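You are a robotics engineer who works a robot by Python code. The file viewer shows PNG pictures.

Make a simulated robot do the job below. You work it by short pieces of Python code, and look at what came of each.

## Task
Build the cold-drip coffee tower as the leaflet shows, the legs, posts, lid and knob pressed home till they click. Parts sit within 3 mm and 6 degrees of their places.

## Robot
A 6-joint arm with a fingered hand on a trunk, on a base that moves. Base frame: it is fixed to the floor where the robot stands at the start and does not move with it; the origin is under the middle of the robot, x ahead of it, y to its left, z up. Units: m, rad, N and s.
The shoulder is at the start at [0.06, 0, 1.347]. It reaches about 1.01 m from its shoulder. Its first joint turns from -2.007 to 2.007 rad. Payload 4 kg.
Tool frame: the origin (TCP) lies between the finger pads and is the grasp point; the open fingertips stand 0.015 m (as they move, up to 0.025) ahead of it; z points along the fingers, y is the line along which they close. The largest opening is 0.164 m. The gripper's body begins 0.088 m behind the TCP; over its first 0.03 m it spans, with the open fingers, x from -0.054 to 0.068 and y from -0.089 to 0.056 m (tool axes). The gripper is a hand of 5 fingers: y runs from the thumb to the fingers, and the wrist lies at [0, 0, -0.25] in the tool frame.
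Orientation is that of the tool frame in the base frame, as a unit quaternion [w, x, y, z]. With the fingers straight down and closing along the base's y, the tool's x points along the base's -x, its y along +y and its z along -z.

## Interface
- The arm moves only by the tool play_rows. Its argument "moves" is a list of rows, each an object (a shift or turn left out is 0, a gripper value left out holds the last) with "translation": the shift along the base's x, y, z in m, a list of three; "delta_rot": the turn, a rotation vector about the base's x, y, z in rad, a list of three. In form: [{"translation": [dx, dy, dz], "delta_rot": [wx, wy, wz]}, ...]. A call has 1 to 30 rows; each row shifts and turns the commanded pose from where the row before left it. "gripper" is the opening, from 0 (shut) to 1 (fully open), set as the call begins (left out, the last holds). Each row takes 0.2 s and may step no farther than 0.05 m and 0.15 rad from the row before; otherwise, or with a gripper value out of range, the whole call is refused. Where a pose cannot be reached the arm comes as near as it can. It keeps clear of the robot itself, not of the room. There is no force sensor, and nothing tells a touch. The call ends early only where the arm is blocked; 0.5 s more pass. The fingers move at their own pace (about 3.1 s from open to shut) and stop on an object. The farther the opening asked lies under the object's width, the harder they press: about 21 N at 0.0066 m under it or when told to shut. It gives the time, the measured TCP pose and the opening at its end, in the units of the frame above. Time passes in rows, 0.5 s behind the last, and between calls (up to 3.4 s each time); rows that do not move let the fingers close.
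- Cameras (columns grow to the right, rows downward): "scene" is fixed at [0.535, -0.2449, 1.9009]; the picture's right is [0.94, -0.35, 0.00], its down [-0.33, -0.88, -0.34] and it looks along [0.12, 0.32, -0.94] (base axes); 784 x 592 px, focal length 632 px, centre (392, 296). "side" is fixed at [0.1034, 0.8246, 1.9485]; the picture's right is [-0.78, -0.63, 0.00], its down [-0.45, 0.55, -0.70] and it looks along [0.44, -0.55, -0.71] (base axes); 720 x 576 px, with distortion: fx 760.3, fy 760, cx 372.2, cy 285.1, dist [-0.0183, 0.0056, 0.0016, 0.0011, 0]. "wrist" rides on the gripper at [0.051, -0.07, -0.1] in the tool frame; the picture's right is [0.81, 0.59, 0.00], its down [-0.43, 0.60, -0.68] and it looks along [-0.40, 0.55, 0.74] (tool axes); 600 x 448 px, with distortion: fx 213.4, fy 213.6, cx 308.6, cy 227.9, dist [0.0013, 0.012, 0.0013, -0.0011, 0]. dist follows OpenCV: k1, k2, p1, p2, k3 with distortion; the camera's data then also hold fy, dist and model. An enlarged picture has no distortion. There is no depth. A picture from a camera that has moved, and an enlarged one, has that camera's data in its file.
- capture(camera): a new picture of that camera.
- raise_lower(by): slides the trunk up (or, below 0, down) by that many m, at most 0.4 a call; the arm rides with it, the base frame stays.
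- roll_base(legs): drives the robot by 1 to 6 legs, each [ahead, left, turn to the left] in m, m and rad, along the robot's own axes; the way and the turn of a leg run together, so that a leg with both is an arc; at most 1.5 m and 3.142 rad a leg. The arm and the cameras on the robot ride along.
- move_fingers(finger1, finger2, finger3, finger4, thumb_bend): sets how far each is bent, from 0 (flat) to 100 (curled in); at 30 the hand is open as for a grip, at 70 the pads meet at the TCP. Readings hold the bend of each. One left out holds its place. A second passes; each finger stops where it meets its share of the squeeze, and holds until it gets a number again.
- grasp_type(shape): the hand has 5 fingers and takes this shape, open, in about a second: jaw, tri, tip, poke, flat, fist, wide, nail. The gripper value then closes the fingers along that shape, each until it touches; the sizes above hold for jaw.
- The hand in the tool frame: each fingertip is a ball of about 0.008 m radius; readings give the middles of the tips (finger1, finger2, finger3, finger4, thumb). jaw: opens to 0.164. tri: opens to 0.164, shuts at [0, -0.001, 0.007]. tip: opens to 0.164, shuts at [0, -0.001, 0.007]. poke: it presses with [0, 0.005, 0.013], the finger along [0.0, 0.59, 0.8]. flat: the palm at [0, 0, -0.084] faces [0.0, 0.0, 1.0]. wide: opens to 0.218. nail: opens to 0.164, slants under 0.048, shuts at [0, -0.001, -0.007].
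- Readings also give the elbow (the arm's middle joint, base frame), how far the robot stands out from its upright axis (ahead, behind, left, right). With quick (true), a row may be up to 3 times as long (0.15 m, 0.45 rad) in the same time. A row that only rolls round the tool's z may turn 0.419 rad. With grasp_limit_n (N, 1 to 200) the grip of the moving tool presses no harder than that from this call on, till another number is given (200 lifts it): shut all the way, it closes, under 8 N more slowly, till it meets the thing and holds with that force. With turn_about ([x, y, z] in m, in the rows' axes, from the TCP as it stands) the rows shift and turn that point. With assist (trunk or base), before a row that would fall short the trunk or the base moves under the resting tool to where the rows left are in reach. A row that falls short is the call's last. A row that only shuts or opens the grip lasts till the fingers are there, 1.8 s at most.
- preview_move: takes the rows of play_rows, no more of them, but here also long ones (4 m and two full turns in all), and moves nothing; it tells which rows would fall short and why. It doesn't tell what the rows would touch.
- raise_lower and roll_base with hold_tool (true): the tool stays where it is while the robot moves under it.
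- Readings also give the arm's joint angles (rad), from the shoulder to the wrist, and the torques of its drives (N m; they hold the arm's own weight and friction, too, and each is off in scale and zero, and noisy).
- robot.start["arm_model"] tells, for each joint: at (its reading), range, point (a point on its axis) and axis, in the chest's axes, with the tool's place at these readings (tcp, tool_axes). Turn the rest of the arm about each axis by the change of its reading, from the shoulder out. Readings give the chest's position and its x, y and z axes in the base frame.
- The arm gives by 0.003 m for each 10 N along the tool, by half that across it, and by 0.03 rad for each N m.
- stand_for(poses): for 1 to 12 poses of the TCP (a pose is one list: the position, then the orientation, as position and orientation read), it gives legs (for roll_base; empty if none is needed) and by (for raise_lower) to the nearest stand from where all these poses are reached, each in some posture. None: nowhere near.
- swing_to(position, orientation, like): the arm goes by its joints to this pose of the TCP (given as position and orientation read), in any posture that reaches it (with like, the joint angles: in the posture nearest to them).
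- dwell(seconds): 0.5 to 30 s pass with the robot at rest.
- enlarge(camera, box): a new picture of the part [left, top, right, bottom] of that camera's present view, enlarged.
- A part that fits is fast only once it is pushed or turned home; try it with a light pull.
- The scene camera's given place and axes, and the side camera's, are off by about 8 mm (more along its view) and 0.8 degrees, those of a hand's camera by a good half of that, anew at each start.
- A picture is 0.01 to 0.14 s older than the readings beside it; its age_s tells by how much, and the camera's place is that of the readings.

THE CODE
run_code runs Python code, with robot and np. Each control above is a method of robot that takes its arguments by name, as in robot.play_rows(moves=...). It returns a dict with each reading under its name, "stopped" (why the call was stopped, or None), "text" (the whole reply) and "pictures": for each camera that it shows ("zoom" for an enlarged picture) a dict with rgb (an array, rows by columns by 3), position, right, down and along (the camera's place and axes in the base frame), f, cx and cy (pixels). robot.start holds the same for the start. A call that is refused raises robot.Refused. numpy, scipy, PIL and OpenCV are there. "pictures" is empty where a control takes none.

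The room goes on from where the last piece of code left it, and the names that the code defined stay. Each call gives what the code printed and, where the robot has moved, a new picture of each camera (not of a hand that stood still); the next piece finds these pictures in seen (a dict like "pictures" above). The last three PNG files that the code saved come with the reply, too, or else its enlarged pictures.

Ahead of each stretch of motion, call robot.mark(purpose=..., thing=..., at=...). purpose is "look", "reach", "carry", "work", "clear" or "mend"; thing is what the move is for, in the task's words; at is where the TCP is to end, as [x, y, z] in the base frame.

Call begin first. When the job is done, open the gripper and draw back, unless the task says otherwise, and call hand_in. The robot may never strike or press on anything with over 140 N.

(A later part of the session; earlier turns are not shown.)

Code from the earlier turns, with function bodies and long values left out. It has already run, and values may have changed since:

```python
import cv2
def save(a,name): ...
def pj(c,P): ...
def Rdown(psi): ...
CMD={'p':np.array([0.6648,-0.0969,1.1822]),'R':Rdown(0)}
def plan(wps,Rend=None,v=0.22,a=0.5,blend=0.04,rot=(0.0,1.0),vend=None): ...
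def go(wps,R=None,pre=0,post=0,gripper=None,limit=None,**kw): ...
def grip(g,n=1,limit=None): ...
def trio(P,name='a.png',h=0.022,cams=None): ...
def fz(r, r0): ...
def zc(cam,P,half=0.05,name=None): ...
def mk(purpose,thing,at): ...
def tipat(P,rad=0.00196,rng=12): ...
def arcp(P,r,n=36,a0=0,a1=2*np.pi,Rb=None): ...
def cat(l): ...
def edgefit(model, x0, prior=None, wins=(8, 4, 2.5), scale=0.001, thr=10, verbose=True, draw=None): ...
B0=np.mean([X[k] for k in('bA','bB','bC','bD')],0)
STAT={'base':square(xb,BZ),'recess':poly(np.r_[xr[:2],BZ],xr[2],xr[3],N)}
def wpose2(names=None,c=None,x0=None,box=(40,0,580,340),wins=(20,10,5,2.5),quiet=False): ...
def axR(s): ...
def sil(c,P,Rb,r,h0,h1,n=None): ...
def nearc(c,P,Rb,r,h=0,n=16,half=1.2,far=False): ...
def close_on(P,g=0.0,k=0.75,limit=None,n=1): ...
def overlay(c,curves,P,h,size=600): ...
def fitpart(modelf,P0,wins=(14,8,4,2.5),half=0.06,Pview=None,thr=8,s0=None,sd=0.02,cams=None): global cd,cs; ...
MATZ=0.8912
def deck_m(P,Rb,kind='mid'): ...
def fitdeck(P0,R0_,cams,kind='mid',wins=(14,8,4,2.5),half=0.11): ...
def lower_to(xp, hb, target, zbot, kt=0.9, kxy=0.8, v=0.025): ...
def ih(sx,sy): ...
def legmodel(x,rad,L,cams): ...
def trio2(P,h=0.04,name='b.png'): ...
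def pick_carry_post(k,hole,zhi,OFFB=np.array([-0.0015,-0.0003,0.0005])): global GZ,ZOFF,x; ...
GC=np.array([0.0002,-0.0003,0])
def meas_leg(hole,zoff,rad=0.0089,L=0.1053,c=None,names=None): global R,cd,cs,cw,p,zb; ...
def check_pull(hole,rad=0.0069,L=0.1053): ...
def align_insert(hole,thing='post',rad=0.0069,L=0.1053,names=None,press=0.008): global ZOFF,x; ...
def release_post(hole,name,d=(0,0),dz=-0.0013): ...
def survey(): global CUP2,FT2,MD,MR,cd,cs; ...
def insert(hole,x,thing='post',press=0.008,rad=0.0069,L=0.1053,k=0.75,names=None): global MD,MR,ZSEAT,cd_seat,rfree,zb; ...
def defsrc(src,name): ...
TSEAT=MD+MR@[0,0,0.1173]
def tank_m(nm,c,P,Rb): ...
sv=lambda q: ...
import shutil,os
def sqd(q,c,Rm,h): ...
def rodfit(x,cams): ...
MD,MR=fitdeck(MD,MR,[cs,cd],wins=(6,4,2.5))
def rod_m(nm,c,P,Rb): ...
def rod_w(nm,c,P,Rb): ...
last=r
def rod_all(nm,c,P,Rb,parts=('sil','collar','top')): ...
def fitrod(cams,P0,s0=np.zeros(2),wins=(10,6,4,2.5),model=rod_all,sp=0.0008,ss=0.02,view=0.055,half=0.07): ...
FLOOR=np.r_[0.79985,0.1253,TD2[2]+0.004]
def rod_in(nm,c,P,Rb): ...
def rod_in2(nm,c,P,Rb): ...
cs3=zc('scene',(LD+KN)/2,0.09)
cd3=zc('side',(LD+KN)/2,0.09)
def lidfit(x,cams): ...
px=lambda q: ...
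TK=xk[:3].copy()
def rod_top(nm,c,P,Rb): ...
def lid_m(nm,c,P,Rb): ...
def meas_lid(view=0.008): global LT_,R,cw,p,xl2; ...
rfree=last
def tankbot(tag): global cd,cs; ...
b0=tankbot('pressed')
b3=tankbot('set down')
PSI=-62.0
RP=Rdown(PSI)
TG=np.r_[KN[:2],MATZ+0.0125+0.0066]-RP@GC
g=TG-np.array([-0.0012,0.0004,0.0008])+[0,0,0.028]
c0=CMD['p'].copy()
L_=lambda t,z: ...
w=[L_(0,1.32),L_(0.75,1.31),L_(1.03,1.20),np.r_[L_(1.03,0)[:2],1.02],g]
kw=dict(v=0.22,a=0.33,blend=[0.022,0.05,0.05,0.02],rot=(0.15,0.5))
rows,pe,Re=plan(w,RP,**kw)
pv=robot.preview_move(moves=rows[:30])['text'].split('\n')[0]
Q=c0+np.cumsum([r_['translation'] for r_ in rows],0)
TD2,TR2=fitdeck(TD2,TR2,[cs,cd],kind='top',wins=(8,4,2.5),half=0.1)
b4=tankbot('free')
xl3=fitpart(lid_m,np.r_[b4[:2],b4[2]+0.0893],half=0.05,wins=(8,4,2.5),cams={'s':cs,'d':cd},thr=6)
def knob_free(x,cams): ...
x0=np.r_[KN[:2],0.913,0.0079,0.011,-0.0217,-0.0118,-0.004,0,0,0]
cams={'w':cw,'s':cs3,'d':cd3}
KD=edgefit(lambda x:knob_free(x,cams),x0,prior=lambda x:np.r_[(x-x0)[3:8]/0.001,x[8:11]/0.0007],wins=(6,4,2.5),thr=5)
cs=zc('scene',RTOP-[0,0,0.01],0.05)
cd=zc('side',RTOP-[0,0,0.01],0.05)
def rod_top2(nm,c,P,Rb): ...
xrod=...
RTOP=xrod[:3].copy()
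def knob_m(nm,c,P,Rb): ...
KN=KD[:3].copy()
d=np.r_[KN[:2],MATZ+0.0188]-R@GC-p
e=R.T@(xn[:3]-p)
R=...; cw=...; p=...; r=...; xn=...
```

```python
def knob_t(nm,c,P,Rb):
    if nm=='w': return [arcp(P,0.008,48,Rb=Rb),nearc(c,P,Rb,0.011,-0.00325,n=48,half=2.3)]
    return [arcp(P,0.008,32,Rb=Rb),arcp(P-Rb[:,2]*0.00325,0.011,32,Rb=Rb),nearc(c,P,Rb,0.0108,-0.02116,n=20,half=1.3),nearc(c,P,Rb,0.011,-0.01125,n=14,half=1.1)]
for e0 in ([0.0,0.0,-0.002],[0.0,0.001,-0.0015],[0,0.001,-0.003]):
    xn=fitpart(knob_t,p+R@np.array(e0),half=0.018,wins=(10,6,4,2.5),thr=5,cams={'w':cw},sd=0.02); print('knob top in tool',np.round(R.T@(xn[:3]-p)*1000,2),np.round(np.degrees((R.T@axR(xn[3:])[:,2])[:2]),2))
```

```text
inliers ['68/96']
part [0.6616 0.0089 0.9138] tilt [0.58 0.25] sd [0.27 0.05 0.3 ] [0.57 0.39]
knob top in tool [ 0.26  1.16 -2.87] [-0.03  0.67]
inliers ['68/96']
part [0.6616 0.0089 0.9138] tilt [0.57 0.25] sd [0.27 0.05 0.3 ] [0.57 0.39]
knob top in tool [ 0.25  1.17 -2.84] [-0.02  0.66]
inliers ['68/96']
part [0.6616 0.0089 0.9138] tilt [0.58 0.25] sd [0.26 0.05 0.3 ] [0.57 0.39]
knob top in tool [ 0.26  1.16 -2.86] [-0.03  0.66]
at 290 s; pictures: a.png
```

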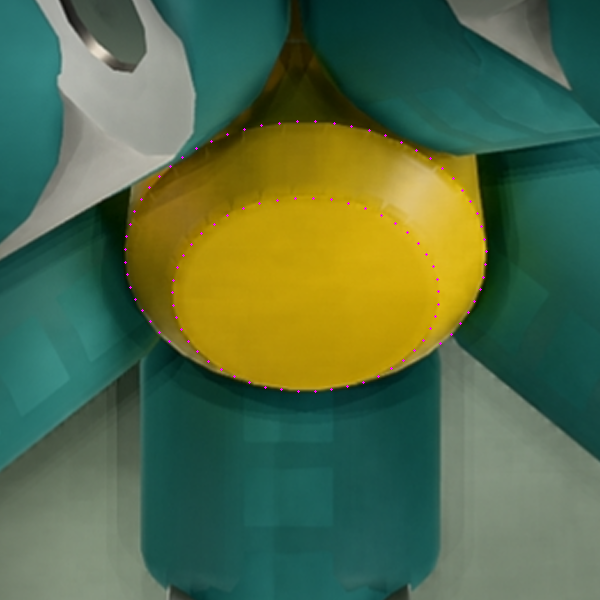

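```python
NT_=R.T@(xn[:3]-p)
RP=Rdown(-78.0)
ph=np.r_[RTOP[:2],RTOP[2]+0.0055+0.0213]-RP@NT_; g=ph-np.array([-0.0018,0.0014,0.0006]); c0=CMD['p'].copy()
mk('carry','yellow knob',ph-[0,0,0.0155])
L_=lambda t,z:np.r_[c0[:2]+(g[:2]-c0[:2])*t,z]
w=[L_(-0.02,1.17),L_(0.2,1.325),L_(1,1.325),g]; kw=dict(v=0.2,a=0.28,blend=[0.06,0.05,0.025],rot=(0.45,0.85))
rows,pe,Re=plan(w,RP,**kw); pv=robot.preview_move(moves=rows[:30])['text'].split('\n')[0]; print(pv); assert 'every row' in pv
Q=c0+np.cumsum([r_['translation'] for r_ in rows],0)
for q in Q: print(np.round(q,3),'axis',round(np.linalg.norm((q-TK)[:2]),3),'mid',round(sqd(q,MD,MR,0.075),3),'top',round(sqd(q,TD2,TR2,0.055),3))
r=go(w,RP,post=1,**kw); print(r['fingertips'])
LIDP=xl3[:3].copy()
STAT['lidtop']=cat([arcp(LIDP-[0,0,0.0003],0.0289,60),arcp(LIDP-[0,0,0.0003],0.0054,24)])
def meas_knob():
    global p,R,cw,xn,NT_,kb
    p,R,cw=wpose2(['topdeck','middeck','lidtop'],box=(0,0,600,400))
    xn=fitpart(knob_t,p+R@NT_,half=0.03,wins=(10,6,4,2.5),thr=5,sd=0.01,Pview=p-[0,0,0.008]); NT_=R.T@(xn[:3]-p)
    kb=xn[:3]-0.0213*axR(xn[3:])[:,2]
    print('knob top in tool',np.round(NT_*1000,2),'knob bottom - rod top',np.round((kb-RTOP)*1000,2))
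meas_knob()
xw=fitpart(knob_t,xn[:3],half=0.018,wins=(6,4,2.5),thr=5,cams={'w':cw},sd=0.02); print('wrist only',np.round(R.T@(xw[:3]-p)*1000,2),np.round((xw[:3]-RTOP)*1000,2))
save(np.hstack([overlay(c,[cat(knob_t(nm,c,xn[:3],axR(xn[3:])))[0],STAT['lidtop'][0]],p-[0,0,0.015],0.04) for nm,c in (('w',cw),('s',cs),('d',cd))]),'a.png')
```

```text
every row is in reach
[0.661 0.007 0.915] axis 0.182 mid 0.079 top 0.105
[0.661 0.007 0.932] axis 0.182 mid 0.079 top 0.105
[0.661 0.007 0.96 ] axis 0.183 mid 0.08 top 0.106
[0.661 0.006 0.998] axis 0.183 mid 0.08 top 0.106
[0.66  0.006 1.038] axis 0.184 mid 0.081 top 0.107
[0.66  0.006 1.078] axis 0.184 mid 0.081 top 0.108
[0.659 0.005 1.118] axis 0.185 mid 0.082 top 0.108
[0.661 0.007 1.158] axis 0.183 mid 0.08 top 0.106
[0.665 0.01  1.197] axis 0.177 mid 0.074 top 0.101
[0.672 0.016 1.236] axis 0.168 mid 0.066 top 0.092
[0.679 0.022 1.275] axis 0.158 mid 0.056 top 0.082
[0.694 0.034 1.31 ] axis 0.14 mid 0.038 top 0.064
[0.721 0.058 1.325] axis 0.104 mid 0.007 top 0.028
[0.752 0.084 1.325] axis 0.064 mid 0.0 top 0.0
[0.781 0.108 1.325] axis 0.026 mid 0.0 top 0.0
[0.798 0.123 1.313] axis 0.002 mid 0.0 top 0.0
[0.8   0.125 1.297] axis 0.001 mid 0.0 top 0.0
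[0.8   0.125 1.291] axis 0.001 mid 0.0 top 0.0
t=294.7 stop=None pos=[0.8015 0.1271 1.2892] read-cmd(mm)=[ 1.3  2.3 -1.7] rot=[0.07 0.09 0.18] gap=0.0164 bend=[67.0, 66.0, 66.0, 67.0, 66.0] chestz=1.4217
[[0.0156, -0.0054, 0.0061], [0.0101, 0.0128, 0.0058], [-0.0101, 0.0123, 0.0061], [-0.0139, -0.0052, 0.0069], [0.0008, -0.0155, 0.0058]]
wpose [0.8005 0.1288 1.2904] true-cmd [ 0.29  3.94 -0.53] rot [0.12 0.1  0.1 ] sd [0.06 0.06 0.11] ['204/484'] dev [-0.1  1.4  0.5]
inliers ['59/96', '54/98', '37/98']
part [0.8018 0.1292 1.2935] tilt [0.93 0.03] sd [0.05 0.03 0.06] [0.24 0.27]
knob top in tool [ 0.18  1.32 -3.13] knob bottom - rod top [1.92 2.47 4.64]
inliers ['72/96']
part [0.8022 0.129  1.2931] tilt [ 0.56 -0.  ] sd [0.25 0.12 0.31] [0.55 0.47]
wrist only [-0.13  1.7  -2.67] [ 2.7   2.26 25.48]
at 295 s; pictures: scene, wrist, side, a.png
```

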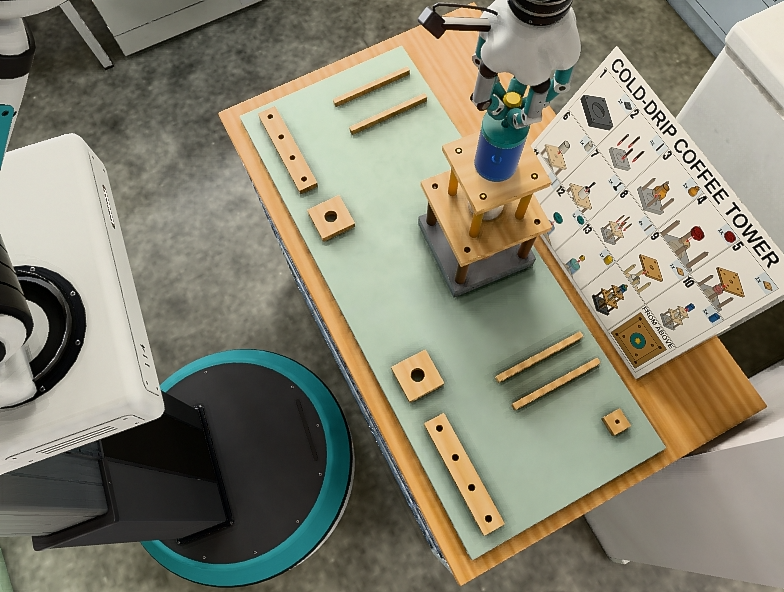

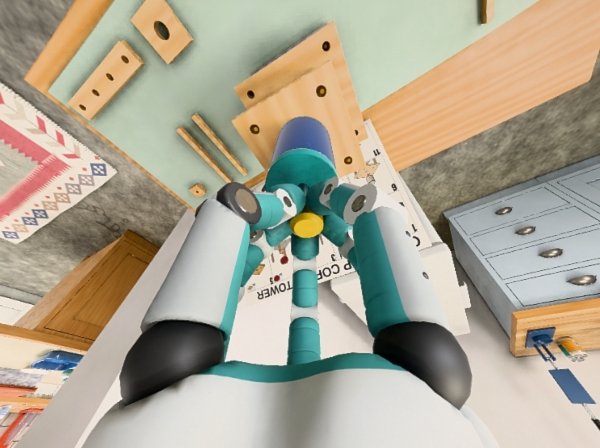

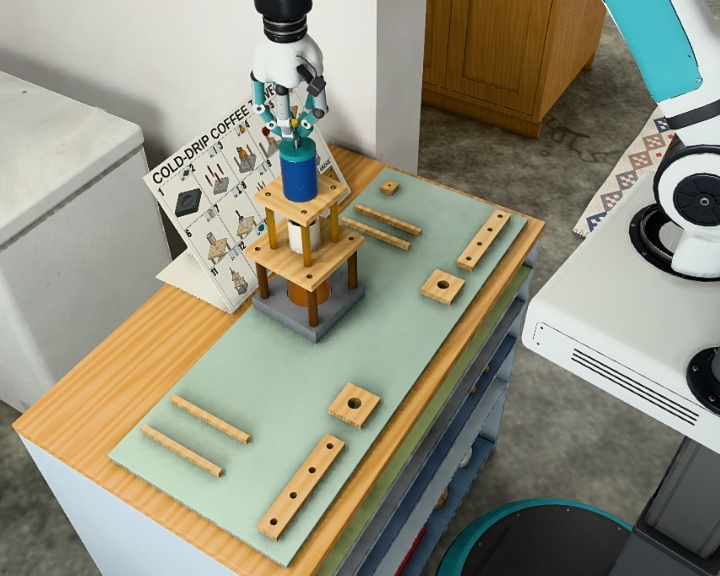

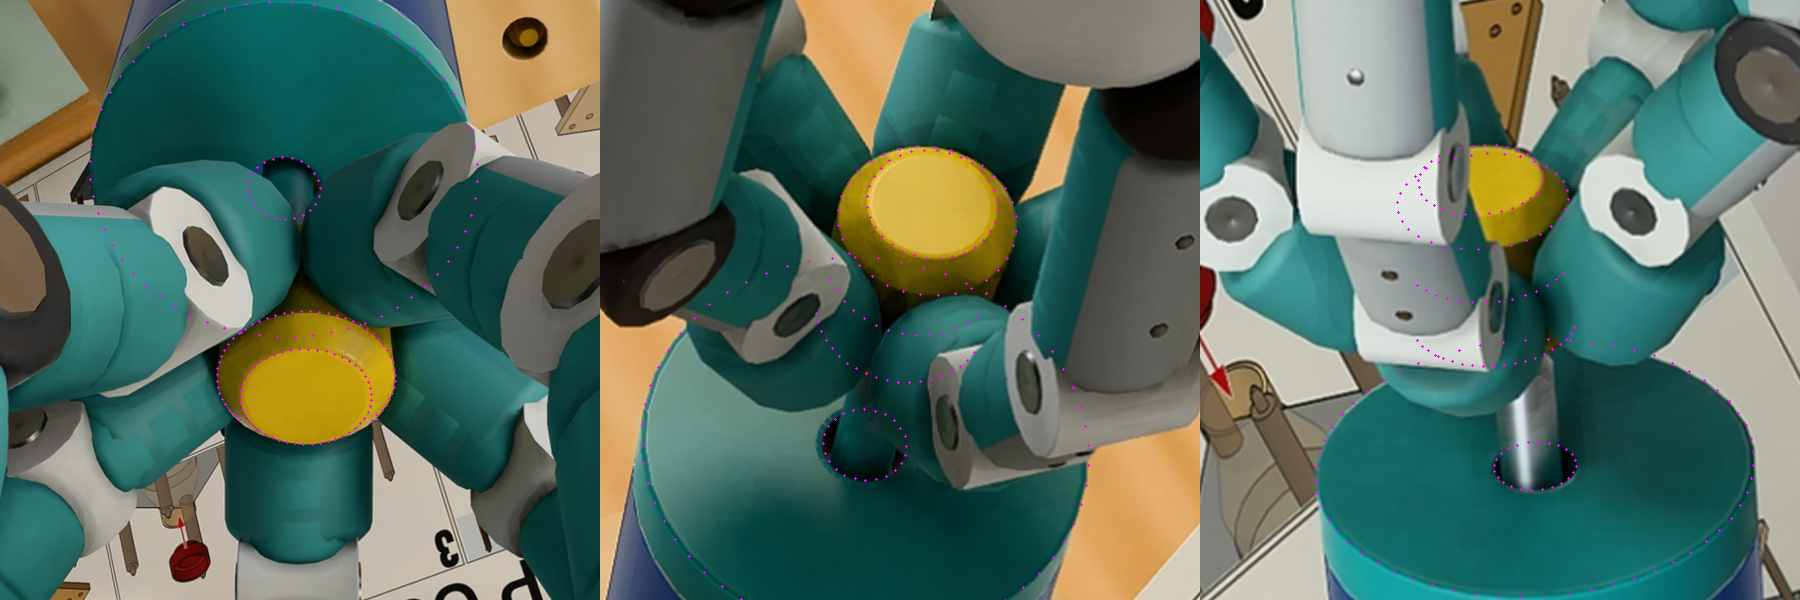

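```python
rfree=last
xm=xn.copy(); xm[3]=np.radians(0.65)
r=lower_to(xm,-0.0213,RTOP,RTOP[2]+0.002,kt=0.8,kxy=0.8,v=0.02); print('N',fz(r,rfree))
meas_knob()
save(np.hstack([overlay(c,[cat(knob_t(nm,c,xn[:3],axR(xn[3:])))[0],STAT['lidtop'][0]],p-[0,0,0.015],0.04) for nm,c in (('w',cw),('s',cs),('d',cd))]),'a.png')
```

```text
t=295.5 stop=None pos=[0.7987 0.1239 1.2891] read-cmd(mm)=[0.3 1.  0.8] rot=[-0.24  0.25  0.09] gap=0.0164 bend=[67.0, 66.0, 66.0, 67.0, 66.0] chestz=1.4217
N [ 1.9 -1.1]
wpose [0.7983 0.1248 1.2902] true-cmd [-0.17  1.91  1.89] rot [-0.15  0.21  0.1 ] sd [0.07 0.06 0.11] ['200/484'] dev [0.5 0.3 0.6]
inliers ['58/96', '54/98', '35/98']
part [0.7994 0.1253 1.2934] tilt [0.63 0.22] sd [0.05 0.04 0.06] [0.24 0.29]
knob top in tool [ 0.23  1.25 -3.22] knob bottom - rod top [-0.32 -1.55  4.5 ]
at 296 s; pictures: scene, wrist, side, a.png
```

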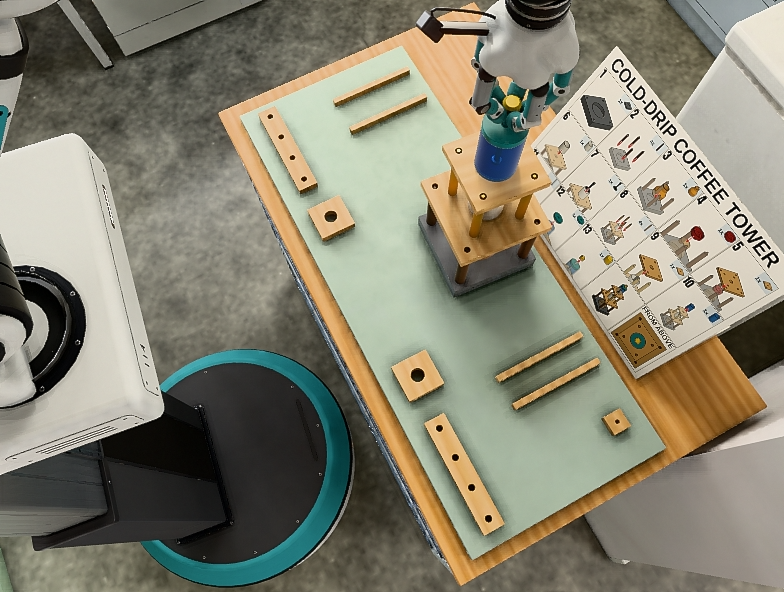

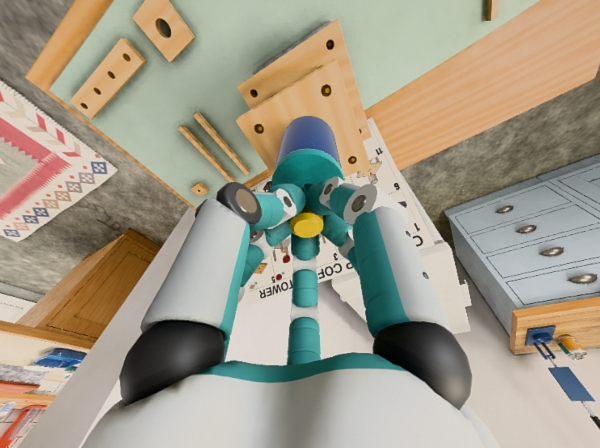

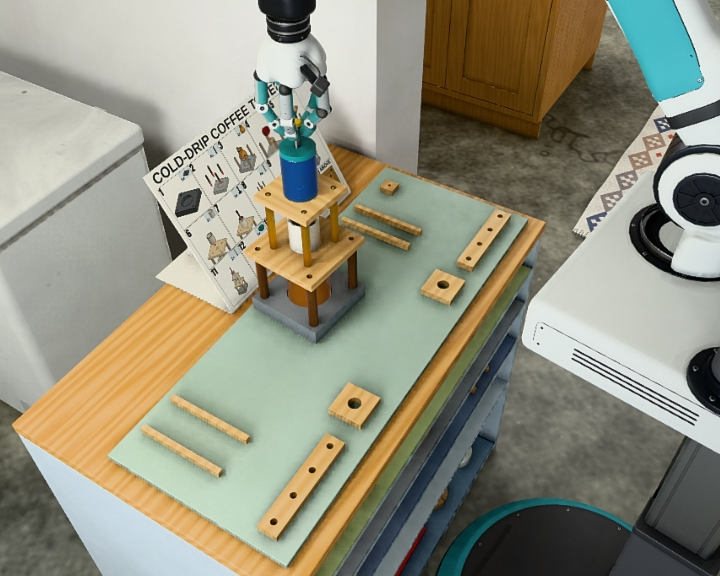

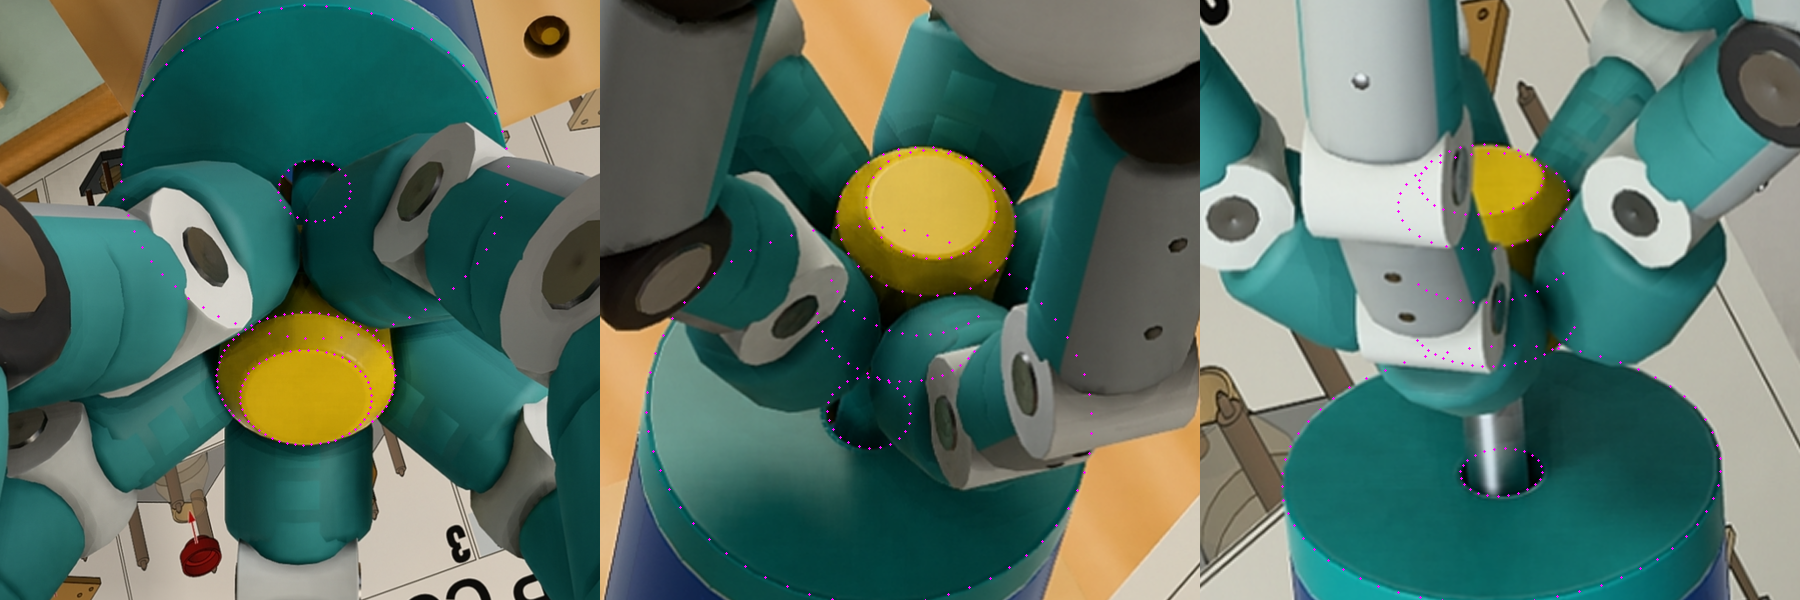

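```python
c0=CMD['p'].copy()
r=go([c0+[0.0002,0.0008,-0.0008],c0+[0.0002,0.0008,-0.003]],v=0.012,blend=0.0004,post=1); print('N',fz(r,rfree))
meas_knob()
save(np.hstack([overlay(c,[cat(knob_t(nm,c,xn[:3],axR(xn[3:])))[0],STAT['lidtop'][0]],p-[0,0,0.015],0.04) for nm,c in (('w',cw),('s',cs),('d',cd))]),'a.png')
```

```text
t=296.2 stop=None pos=[0.7992 0.1246 1.2845] read-cmd(mm)=[ 0.6  0.9 -0.8] rot=[-0.24  0.25  0.09] gap=0.0164 bend=[67.0, 66.0, 66.0, 67.0, 66.0] chestz=1.4217
N [0.8 0.4]
wpose [0.7983 0.1251 1.2851] true-cmd [-0.29  1.41 -0.18] rot [-0.14  0.21  0.1 ] sd [0.06 0.06 0.11] ['198/484'] dev [0.1 0.7 0.2]
inliers ['66/96', '53/98', '31/98']
part [0.7996 0.1255 1.2884] tilt [0.71 0.29] sd [0.04 0.03 0.06] [0.3  0.28]
knob top in tool [ 0.16  1.33 -3.26] knob bottom - rod top [-0.18 -1.34 -0.53]
at 296 s; pictures: scene, wrist, side, a.png
```

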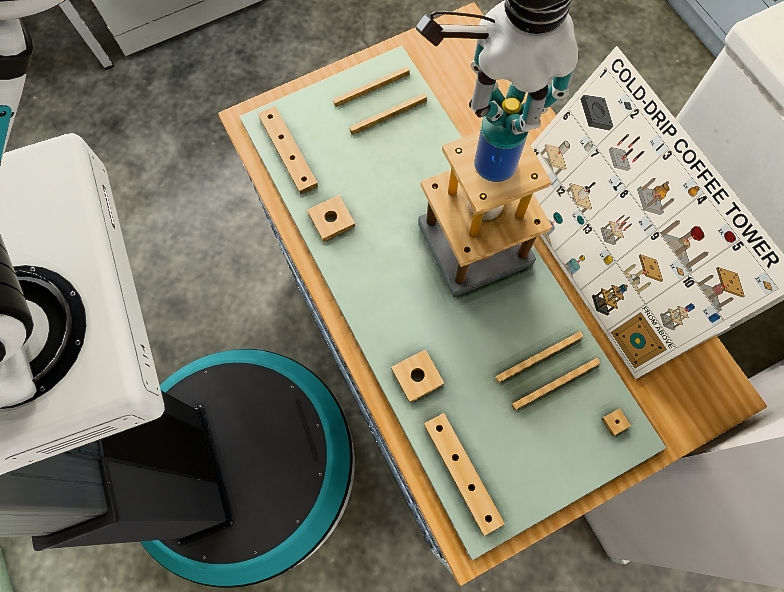

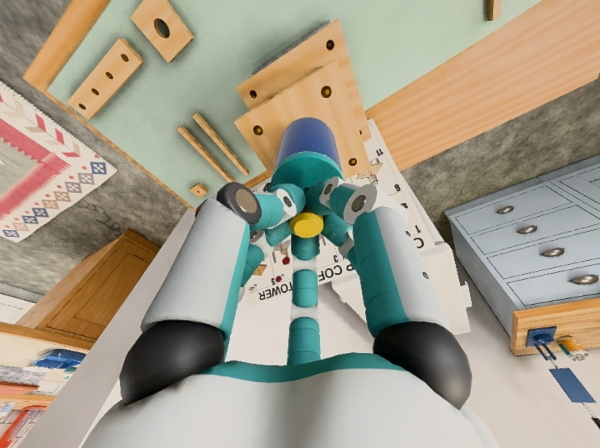

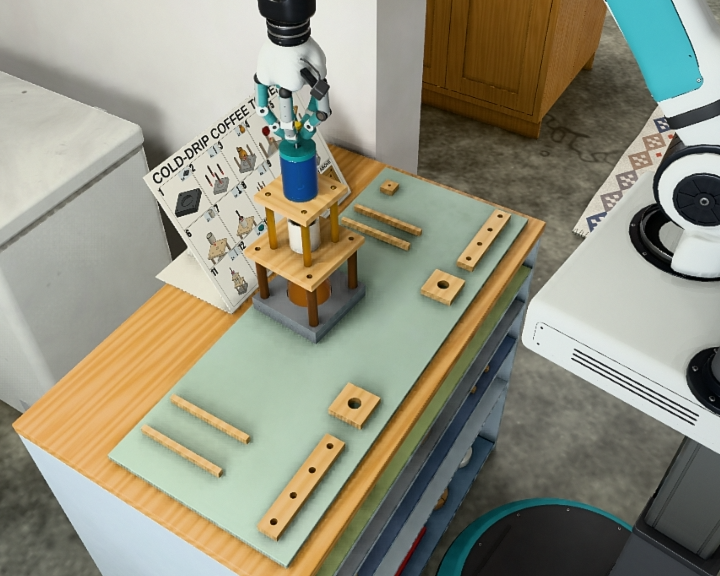

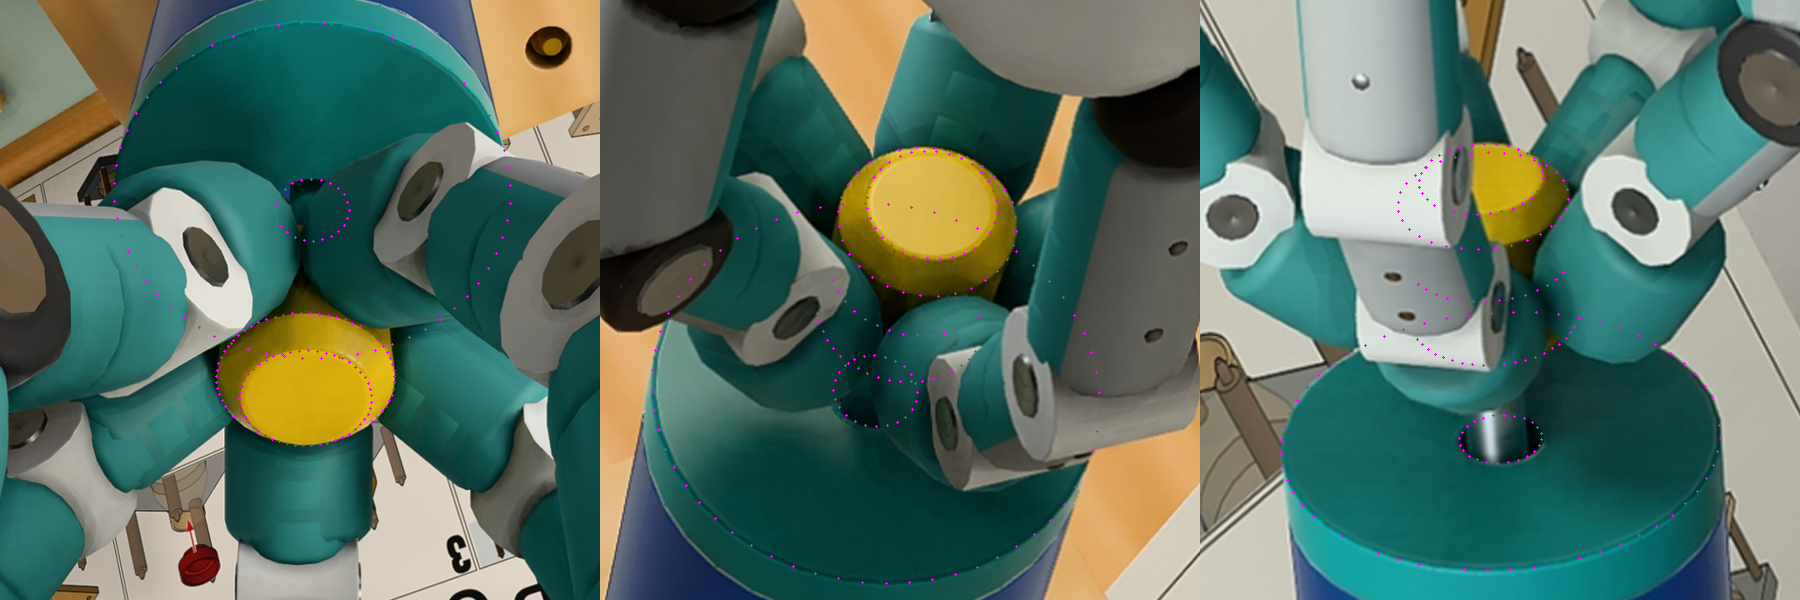

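```python
mk('work','yellow knob',p-[0,0,0.0095])
rfree=last; c0=CMD['p'].copy(); ZSEAT=c0[2]-0.0095
r=go([c0+[0.0001,0.0008,-0.0005],c0+[0.0001,0.0008,-0.0065]],v=0.012,blend=0.0004); F=fz(r,rfree); print('entry N',F)
if F[0]<4.5 and F[1]<4.5:
    r=go([np.r_[CMD['p'][:2],ZSEAT-0.009]],v=0.02,post=1); F=fz(r,rfree); print('press N',F); print(r['fingertips'])
NT_=NT_+[0,0,-0.0005]
meas_knob()
save(np.hstack([overlay(c,[cat(knob_t(nm,c,xn[:3],axR(xn[3:])))[0],STAT['lidtop'][0]],p-[0,0,0.015],0.04) for nm,c in (('w',cw),('s',cs),('d',cd))]),'a.png')
csP=zc('scene',TK-[0,0,0.03],0.085); cdP=zc('side',TK-[0,0,0.03],0.085)
trio(FLOOR+[0,0,0.005],'b.png',0.02,(cw,csP,cdP))
```

```text
t=297.1 stop=None pos=[0.7969 0.1233 1.2783] read-cmd(mm)=[-1.8 -1.2 -0.5] rot=[-0.24  0.25  0.02] gap=0.0164 bend=[67.0, 66.0, 66.0, 67.0, 66.0] chestz=1.4217
entry N [ 0.6 -0.4]
t=298.3 stop=None pos=[0.7997 0.1233 1.2744] read-cmd(mm)=[ 1.  -1.2  7.6] rot=[-0.12 -0.14  0.09] gap=0.0171 bend=[67.0, 66.0, 66.0, 67.0, 66.0] chestz=1.4214
press N [19.4 13.9]
[[0.0139, -0.005, 0.0054], [0.0101, 0.0128, 0.0058], [-0.0094, 0.0132, 0.0062], [-0.0157, -0.0041, 0.0063], [-0.0004, -0.014, 0.0057]]
wpose [0.7986 0.1251 1.2749] true-cmd [-0.1   0.62  8.12] rot [-0.06 -0.2   0.11] sd [0.06 0.06 0.1 ] ['181/484'] dev [-0.4  1.1  0.5]
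inliers ['58/96', '43/98', '37/98']
part [0.8001 0.1253 1.2788] tilt [ 0.58 -0.34] sd [0.06 0.03 0.06] [0.29 0.33]
knob top in tool [-0.1   1.51 -3.92] knob bottom - rod top [  0.37  -1.32 -10.05]
at 298 s; pictures: scene, wrist, side, a.png, b.png
```

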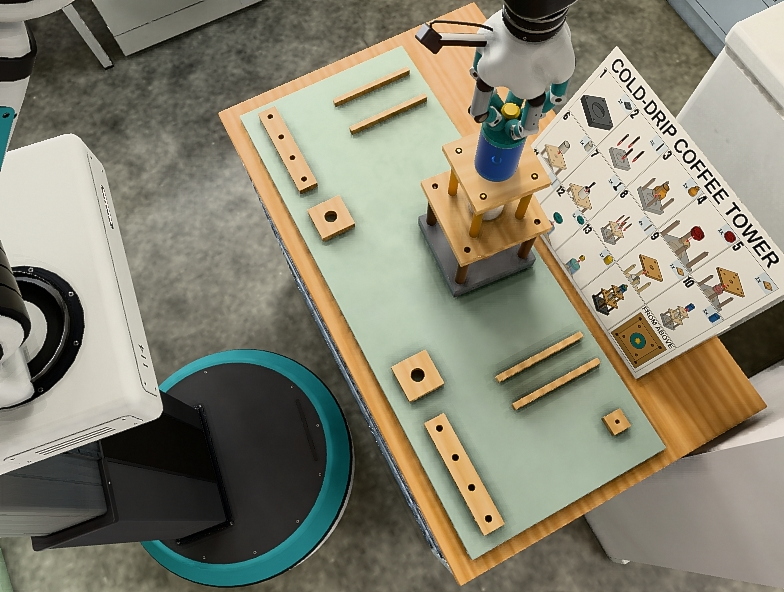

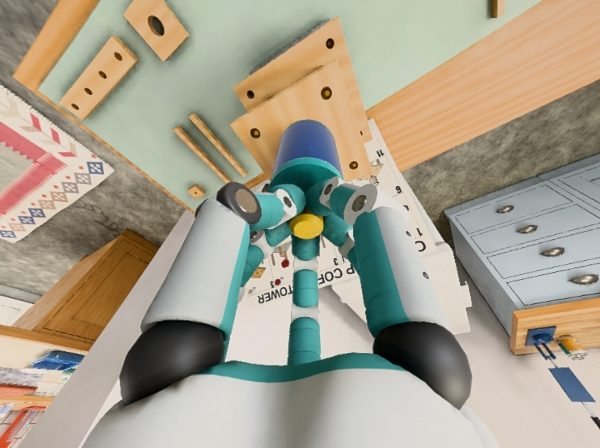

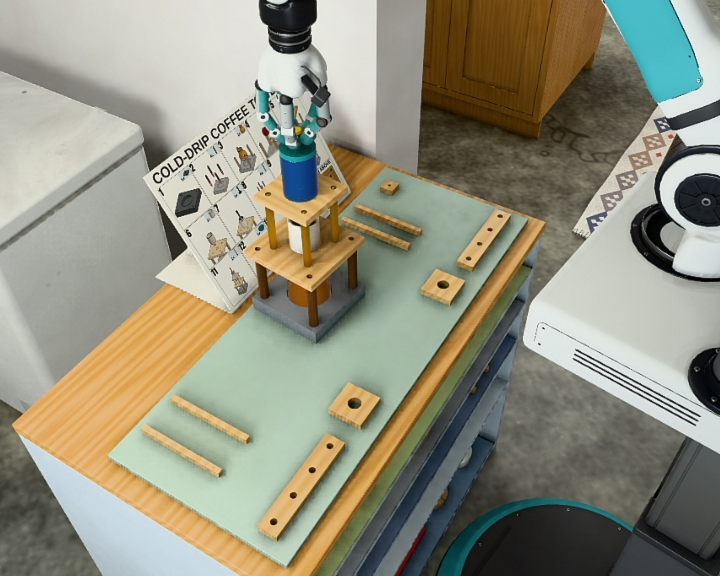

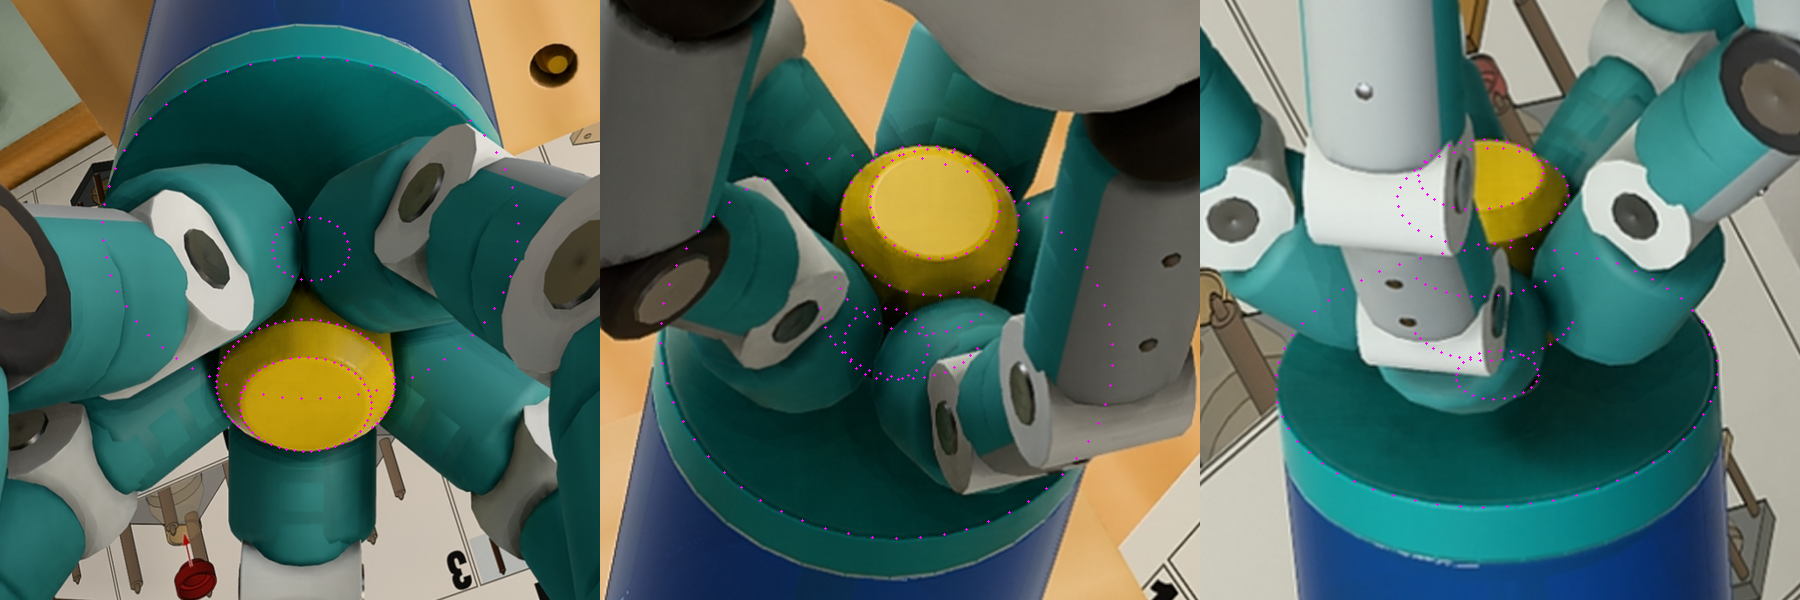

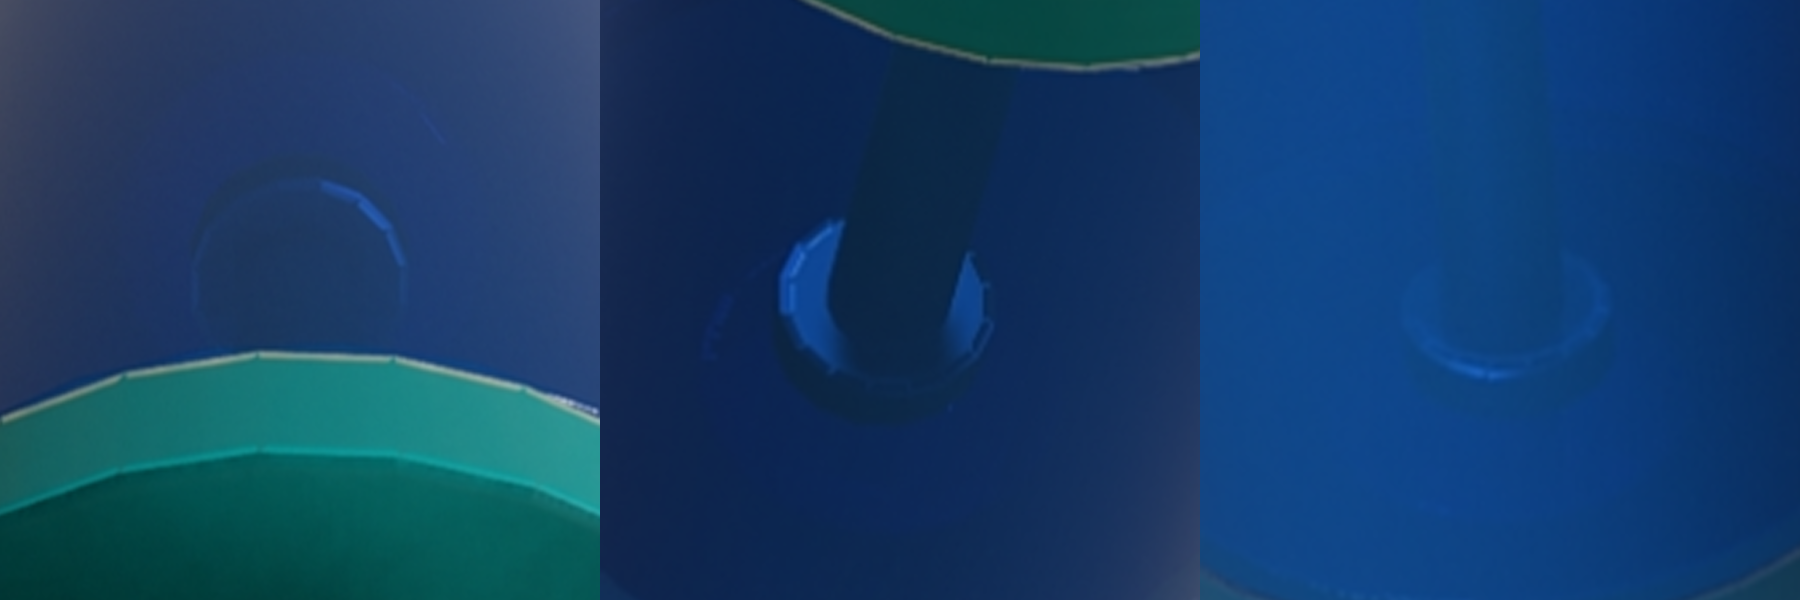

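```python
kn0=xn[:3].copy()
r=go([np.r_[CMD['p'][:2],ZSEAT-0.002],np.r_[CMD['p'][:2]+[0,0.0006],ZSEAT+0.0028]],v=0.025,blend=0.001,post=1); print('pull N',fz(r,rfree))
meas_knob(); print('knob rose mm',round((xn[2]-kn0[2])*1000,2))
csQ=zc('scene',TK-[0,0,0.03],0.085); cdQ=zc('side',TK-[0,0,0.03],0.085)
trio(FLOOR+[0,0,0.005],'a.png',0.02,(csP,csQ)); trio(FLOOR+[0,0,0.005],'b.png',0.02,(cdP,cdQ))
def patch(c,P,h=0.012,n=240):
    uv=pj(c,P)[0]; hh=h*c['f']/np.linalg.norm(P-c['position']); s=n/2/hh
    a=cv2.warpAffine(c['rgb'],np.array([[s,0,n/2-s*uv[0]],[0,s,n/2-s*uv[1]]]),(n,n),flags=cv2.INTER_CUBIC).astype(np.float32).sum(2)
    return cv2.GaussianBlur(a,(0,0),1.5)-cv2.GaussianBlur(a,(0,0),12)
def collar_shift(A,B,P0=FLOOR+[0,0,0.005]):
    best=[]
    ta=[patch(a,P0)[30:-30,30:-30] for a in A]
    def cost(d): return -sum(float(np.corrcoef(t.ravel(),patch(b,P0+np.array(d)*1e-3)[30:-30,30:-30].ravel())[0,1]) for t,b in zip(ta,B))
    z0=min(np.arange(-1,5,0.5),key=lambda z:cost([0,0,z]))
    from scipy.optimize import minimize
    so=minimize(cost,[0,0,z0],method='Nelder-Mead',options=dict(initial_simplex=np.array([[0,0,z0],[.4,0,z0],[0,.4,z0],[0,0,z0+.4]]),xatol=0.02,fatol=1e-4))
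    return np.round(so.x,2),round(-so.fun/2,2)
print('collar moved mm',collar_shift((csP,cdP),(csQ,cdQ)))
```

```text
t=299.2 stop=None pos=[0.7975 0.1244 1.279 ] read-cmd(mm)=[-1.2 -0.7  0.4] rot=[-0.15  0.18  0.09] gap=0.0171 bend=[67.0, 66.0, 66.0, 67.0, 66.0] chestz=1.4209
pull N [-0.7  0.5]
wpose [0.7974 0.1253 1.2788] true-cmd [-1.33  0.2   0.2 ] rot [-0.13  0.18  0.1 ] sd [0.06 0.06 0.1 ] ['185/484'] dev [-0.1  0.2  0. ]
inliers ['67/96', '51/98', '36/98']
part [0.7989 0.1253 1.282 ] tilt [ 0.12 -0.59] sd [0.05 0.03 0.06] [0.24 0.29]
knob top in tool [-0.22  1.47 -3.16] knob bottom - rod top [-0.68 -1.17 -6.95]
knob rose mm 3.11
collar moved mm (array([-0.66,  0.29,  3.1 ]), np.float64(0.98))
at 299 s; pictures: scene, wrist, side, a.png, b.png
```

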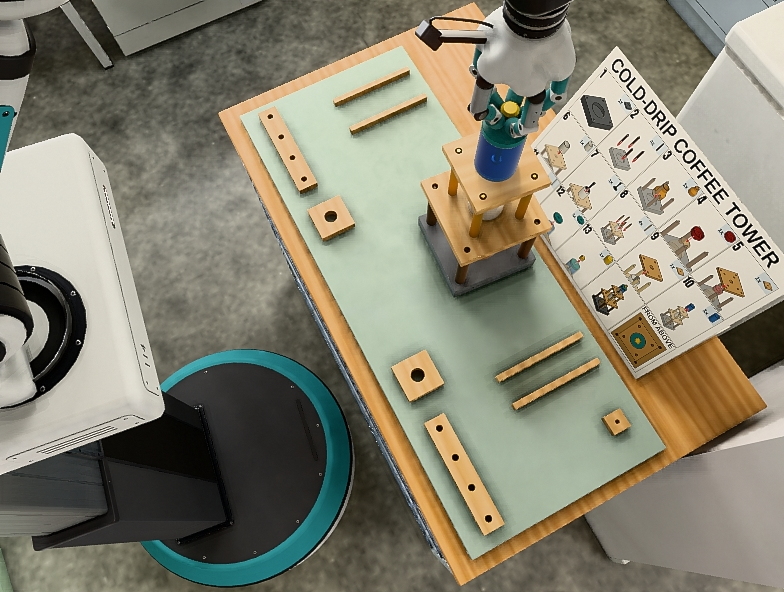

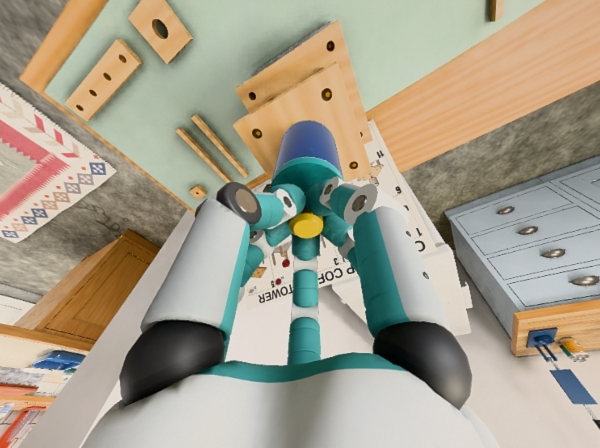

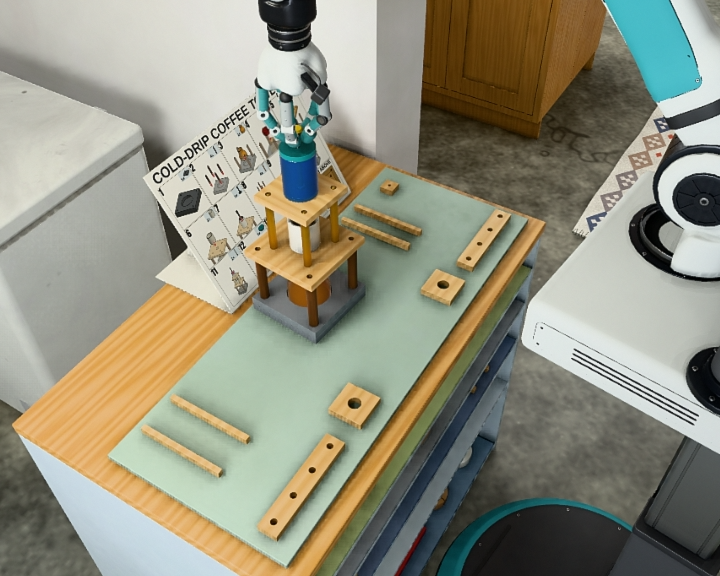

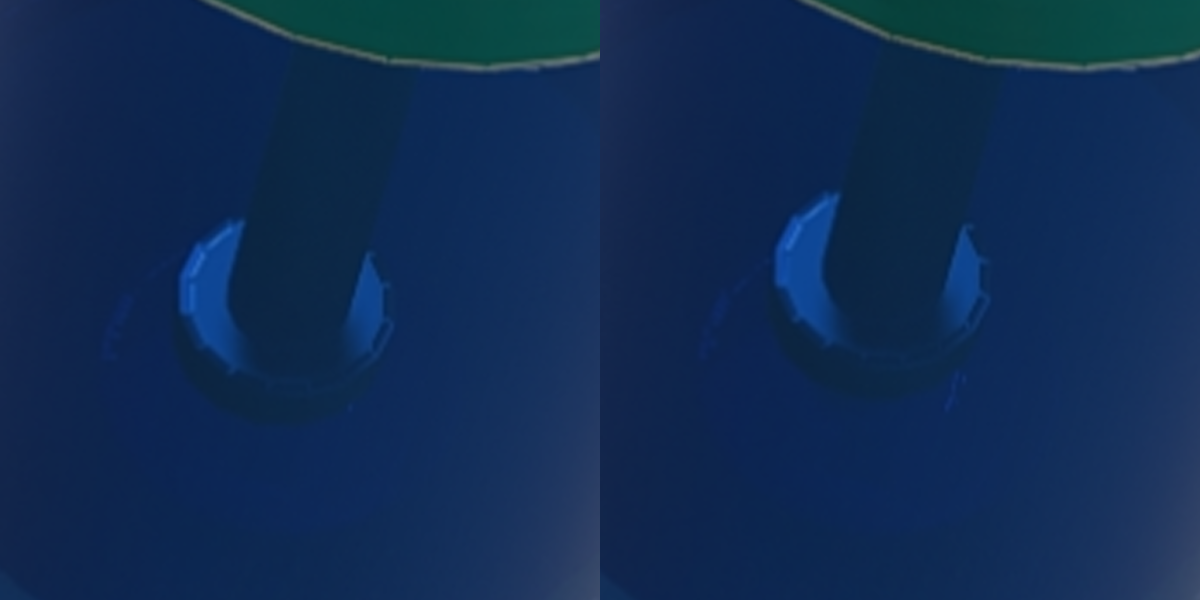

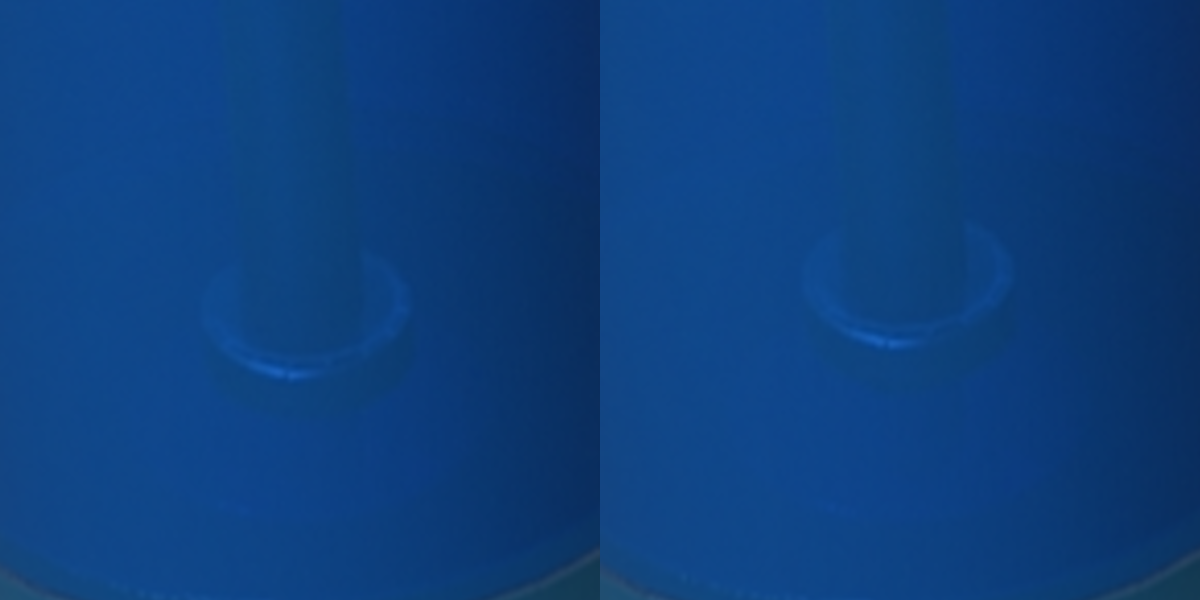

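```python
r=go([CMD['p']+[0.0003,0.0006,-0.0005],CMD['p']+[0.0003,0.0006,-0.0038]],v=0.012,blend=0.0004,post=1); print('N',fz(r,rfree))
csQ=zc('scene',TK-[0,0,0.03],0.085); cdQ=zc('side',TK-[0,0,0.03],0.085)
sh=collar_shift((csP,cdP),(csQ,cdQ)); print('collar vs seated mm',sh)
assert sh[0][2]<0.9
END=np.array([0.60,0.11,1.345]); mk('clear','yellow knob',END)
r=grip(0.19)
c0=CMD['p'].copy()
w=[np.r_[c0[:2],1.345],END]; kw=dict(v=0.18,a=0.3,blend=0.028)
rows,pe,Re=plan(w,**kw); pv=robot.preview_move(moves=rows)['text'].split('\n')[0]; print(pv); assert 'every row' in pv
r=go(w,gripper=1.0,post=2,**kw)
cs=zc('scene',np.r_[B0[:2],1.09],0.24); cd=zc('side',np.r_[B0[:2],1.09],0.24)
trio(np.r_[B0[:2],1.09],'a.png',0.2,(cs,cd))
```

```text
t=299.9 stop=None pos=[0.8002 0.1254 1.2747] read-cmd(mm)=[ 1.2 -0.3 -0.1] rot=[-0.15  0.18  0.09] gap=0.0171 bend=[67.0, 66.0, 66.0, 67.0, 66.0] chestz=1.4211
N [ 0.4 -0.2]
collar vs seated mm (array([-0.55,  0.4 ,  0.41]), np.float64(0.98))
t=301.3 stop=None pos=[0.7984 0.1249 1.2735] read-cmd(mm)=[-0.6 -0.8 -1.3] rot=[-0.15  0.18  0.09] gap=0.0423 bend=[60.0, 60.0, 60.0, 60.0, 60.0] chestz=1.421
every row is in reach
t=304.4 stop=None pos=[0.6    0.1103 1.3456] read-cmd(mm)=[0.  0.3 0.6] rot=[-0.15  0.18  0.09] gap=0.2174 bend=[0.0, 4.0, 0.0, 0.0, 0.0] chestz=1.4219
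at 304 s; pictures: scene, wrist, side, a.png
```

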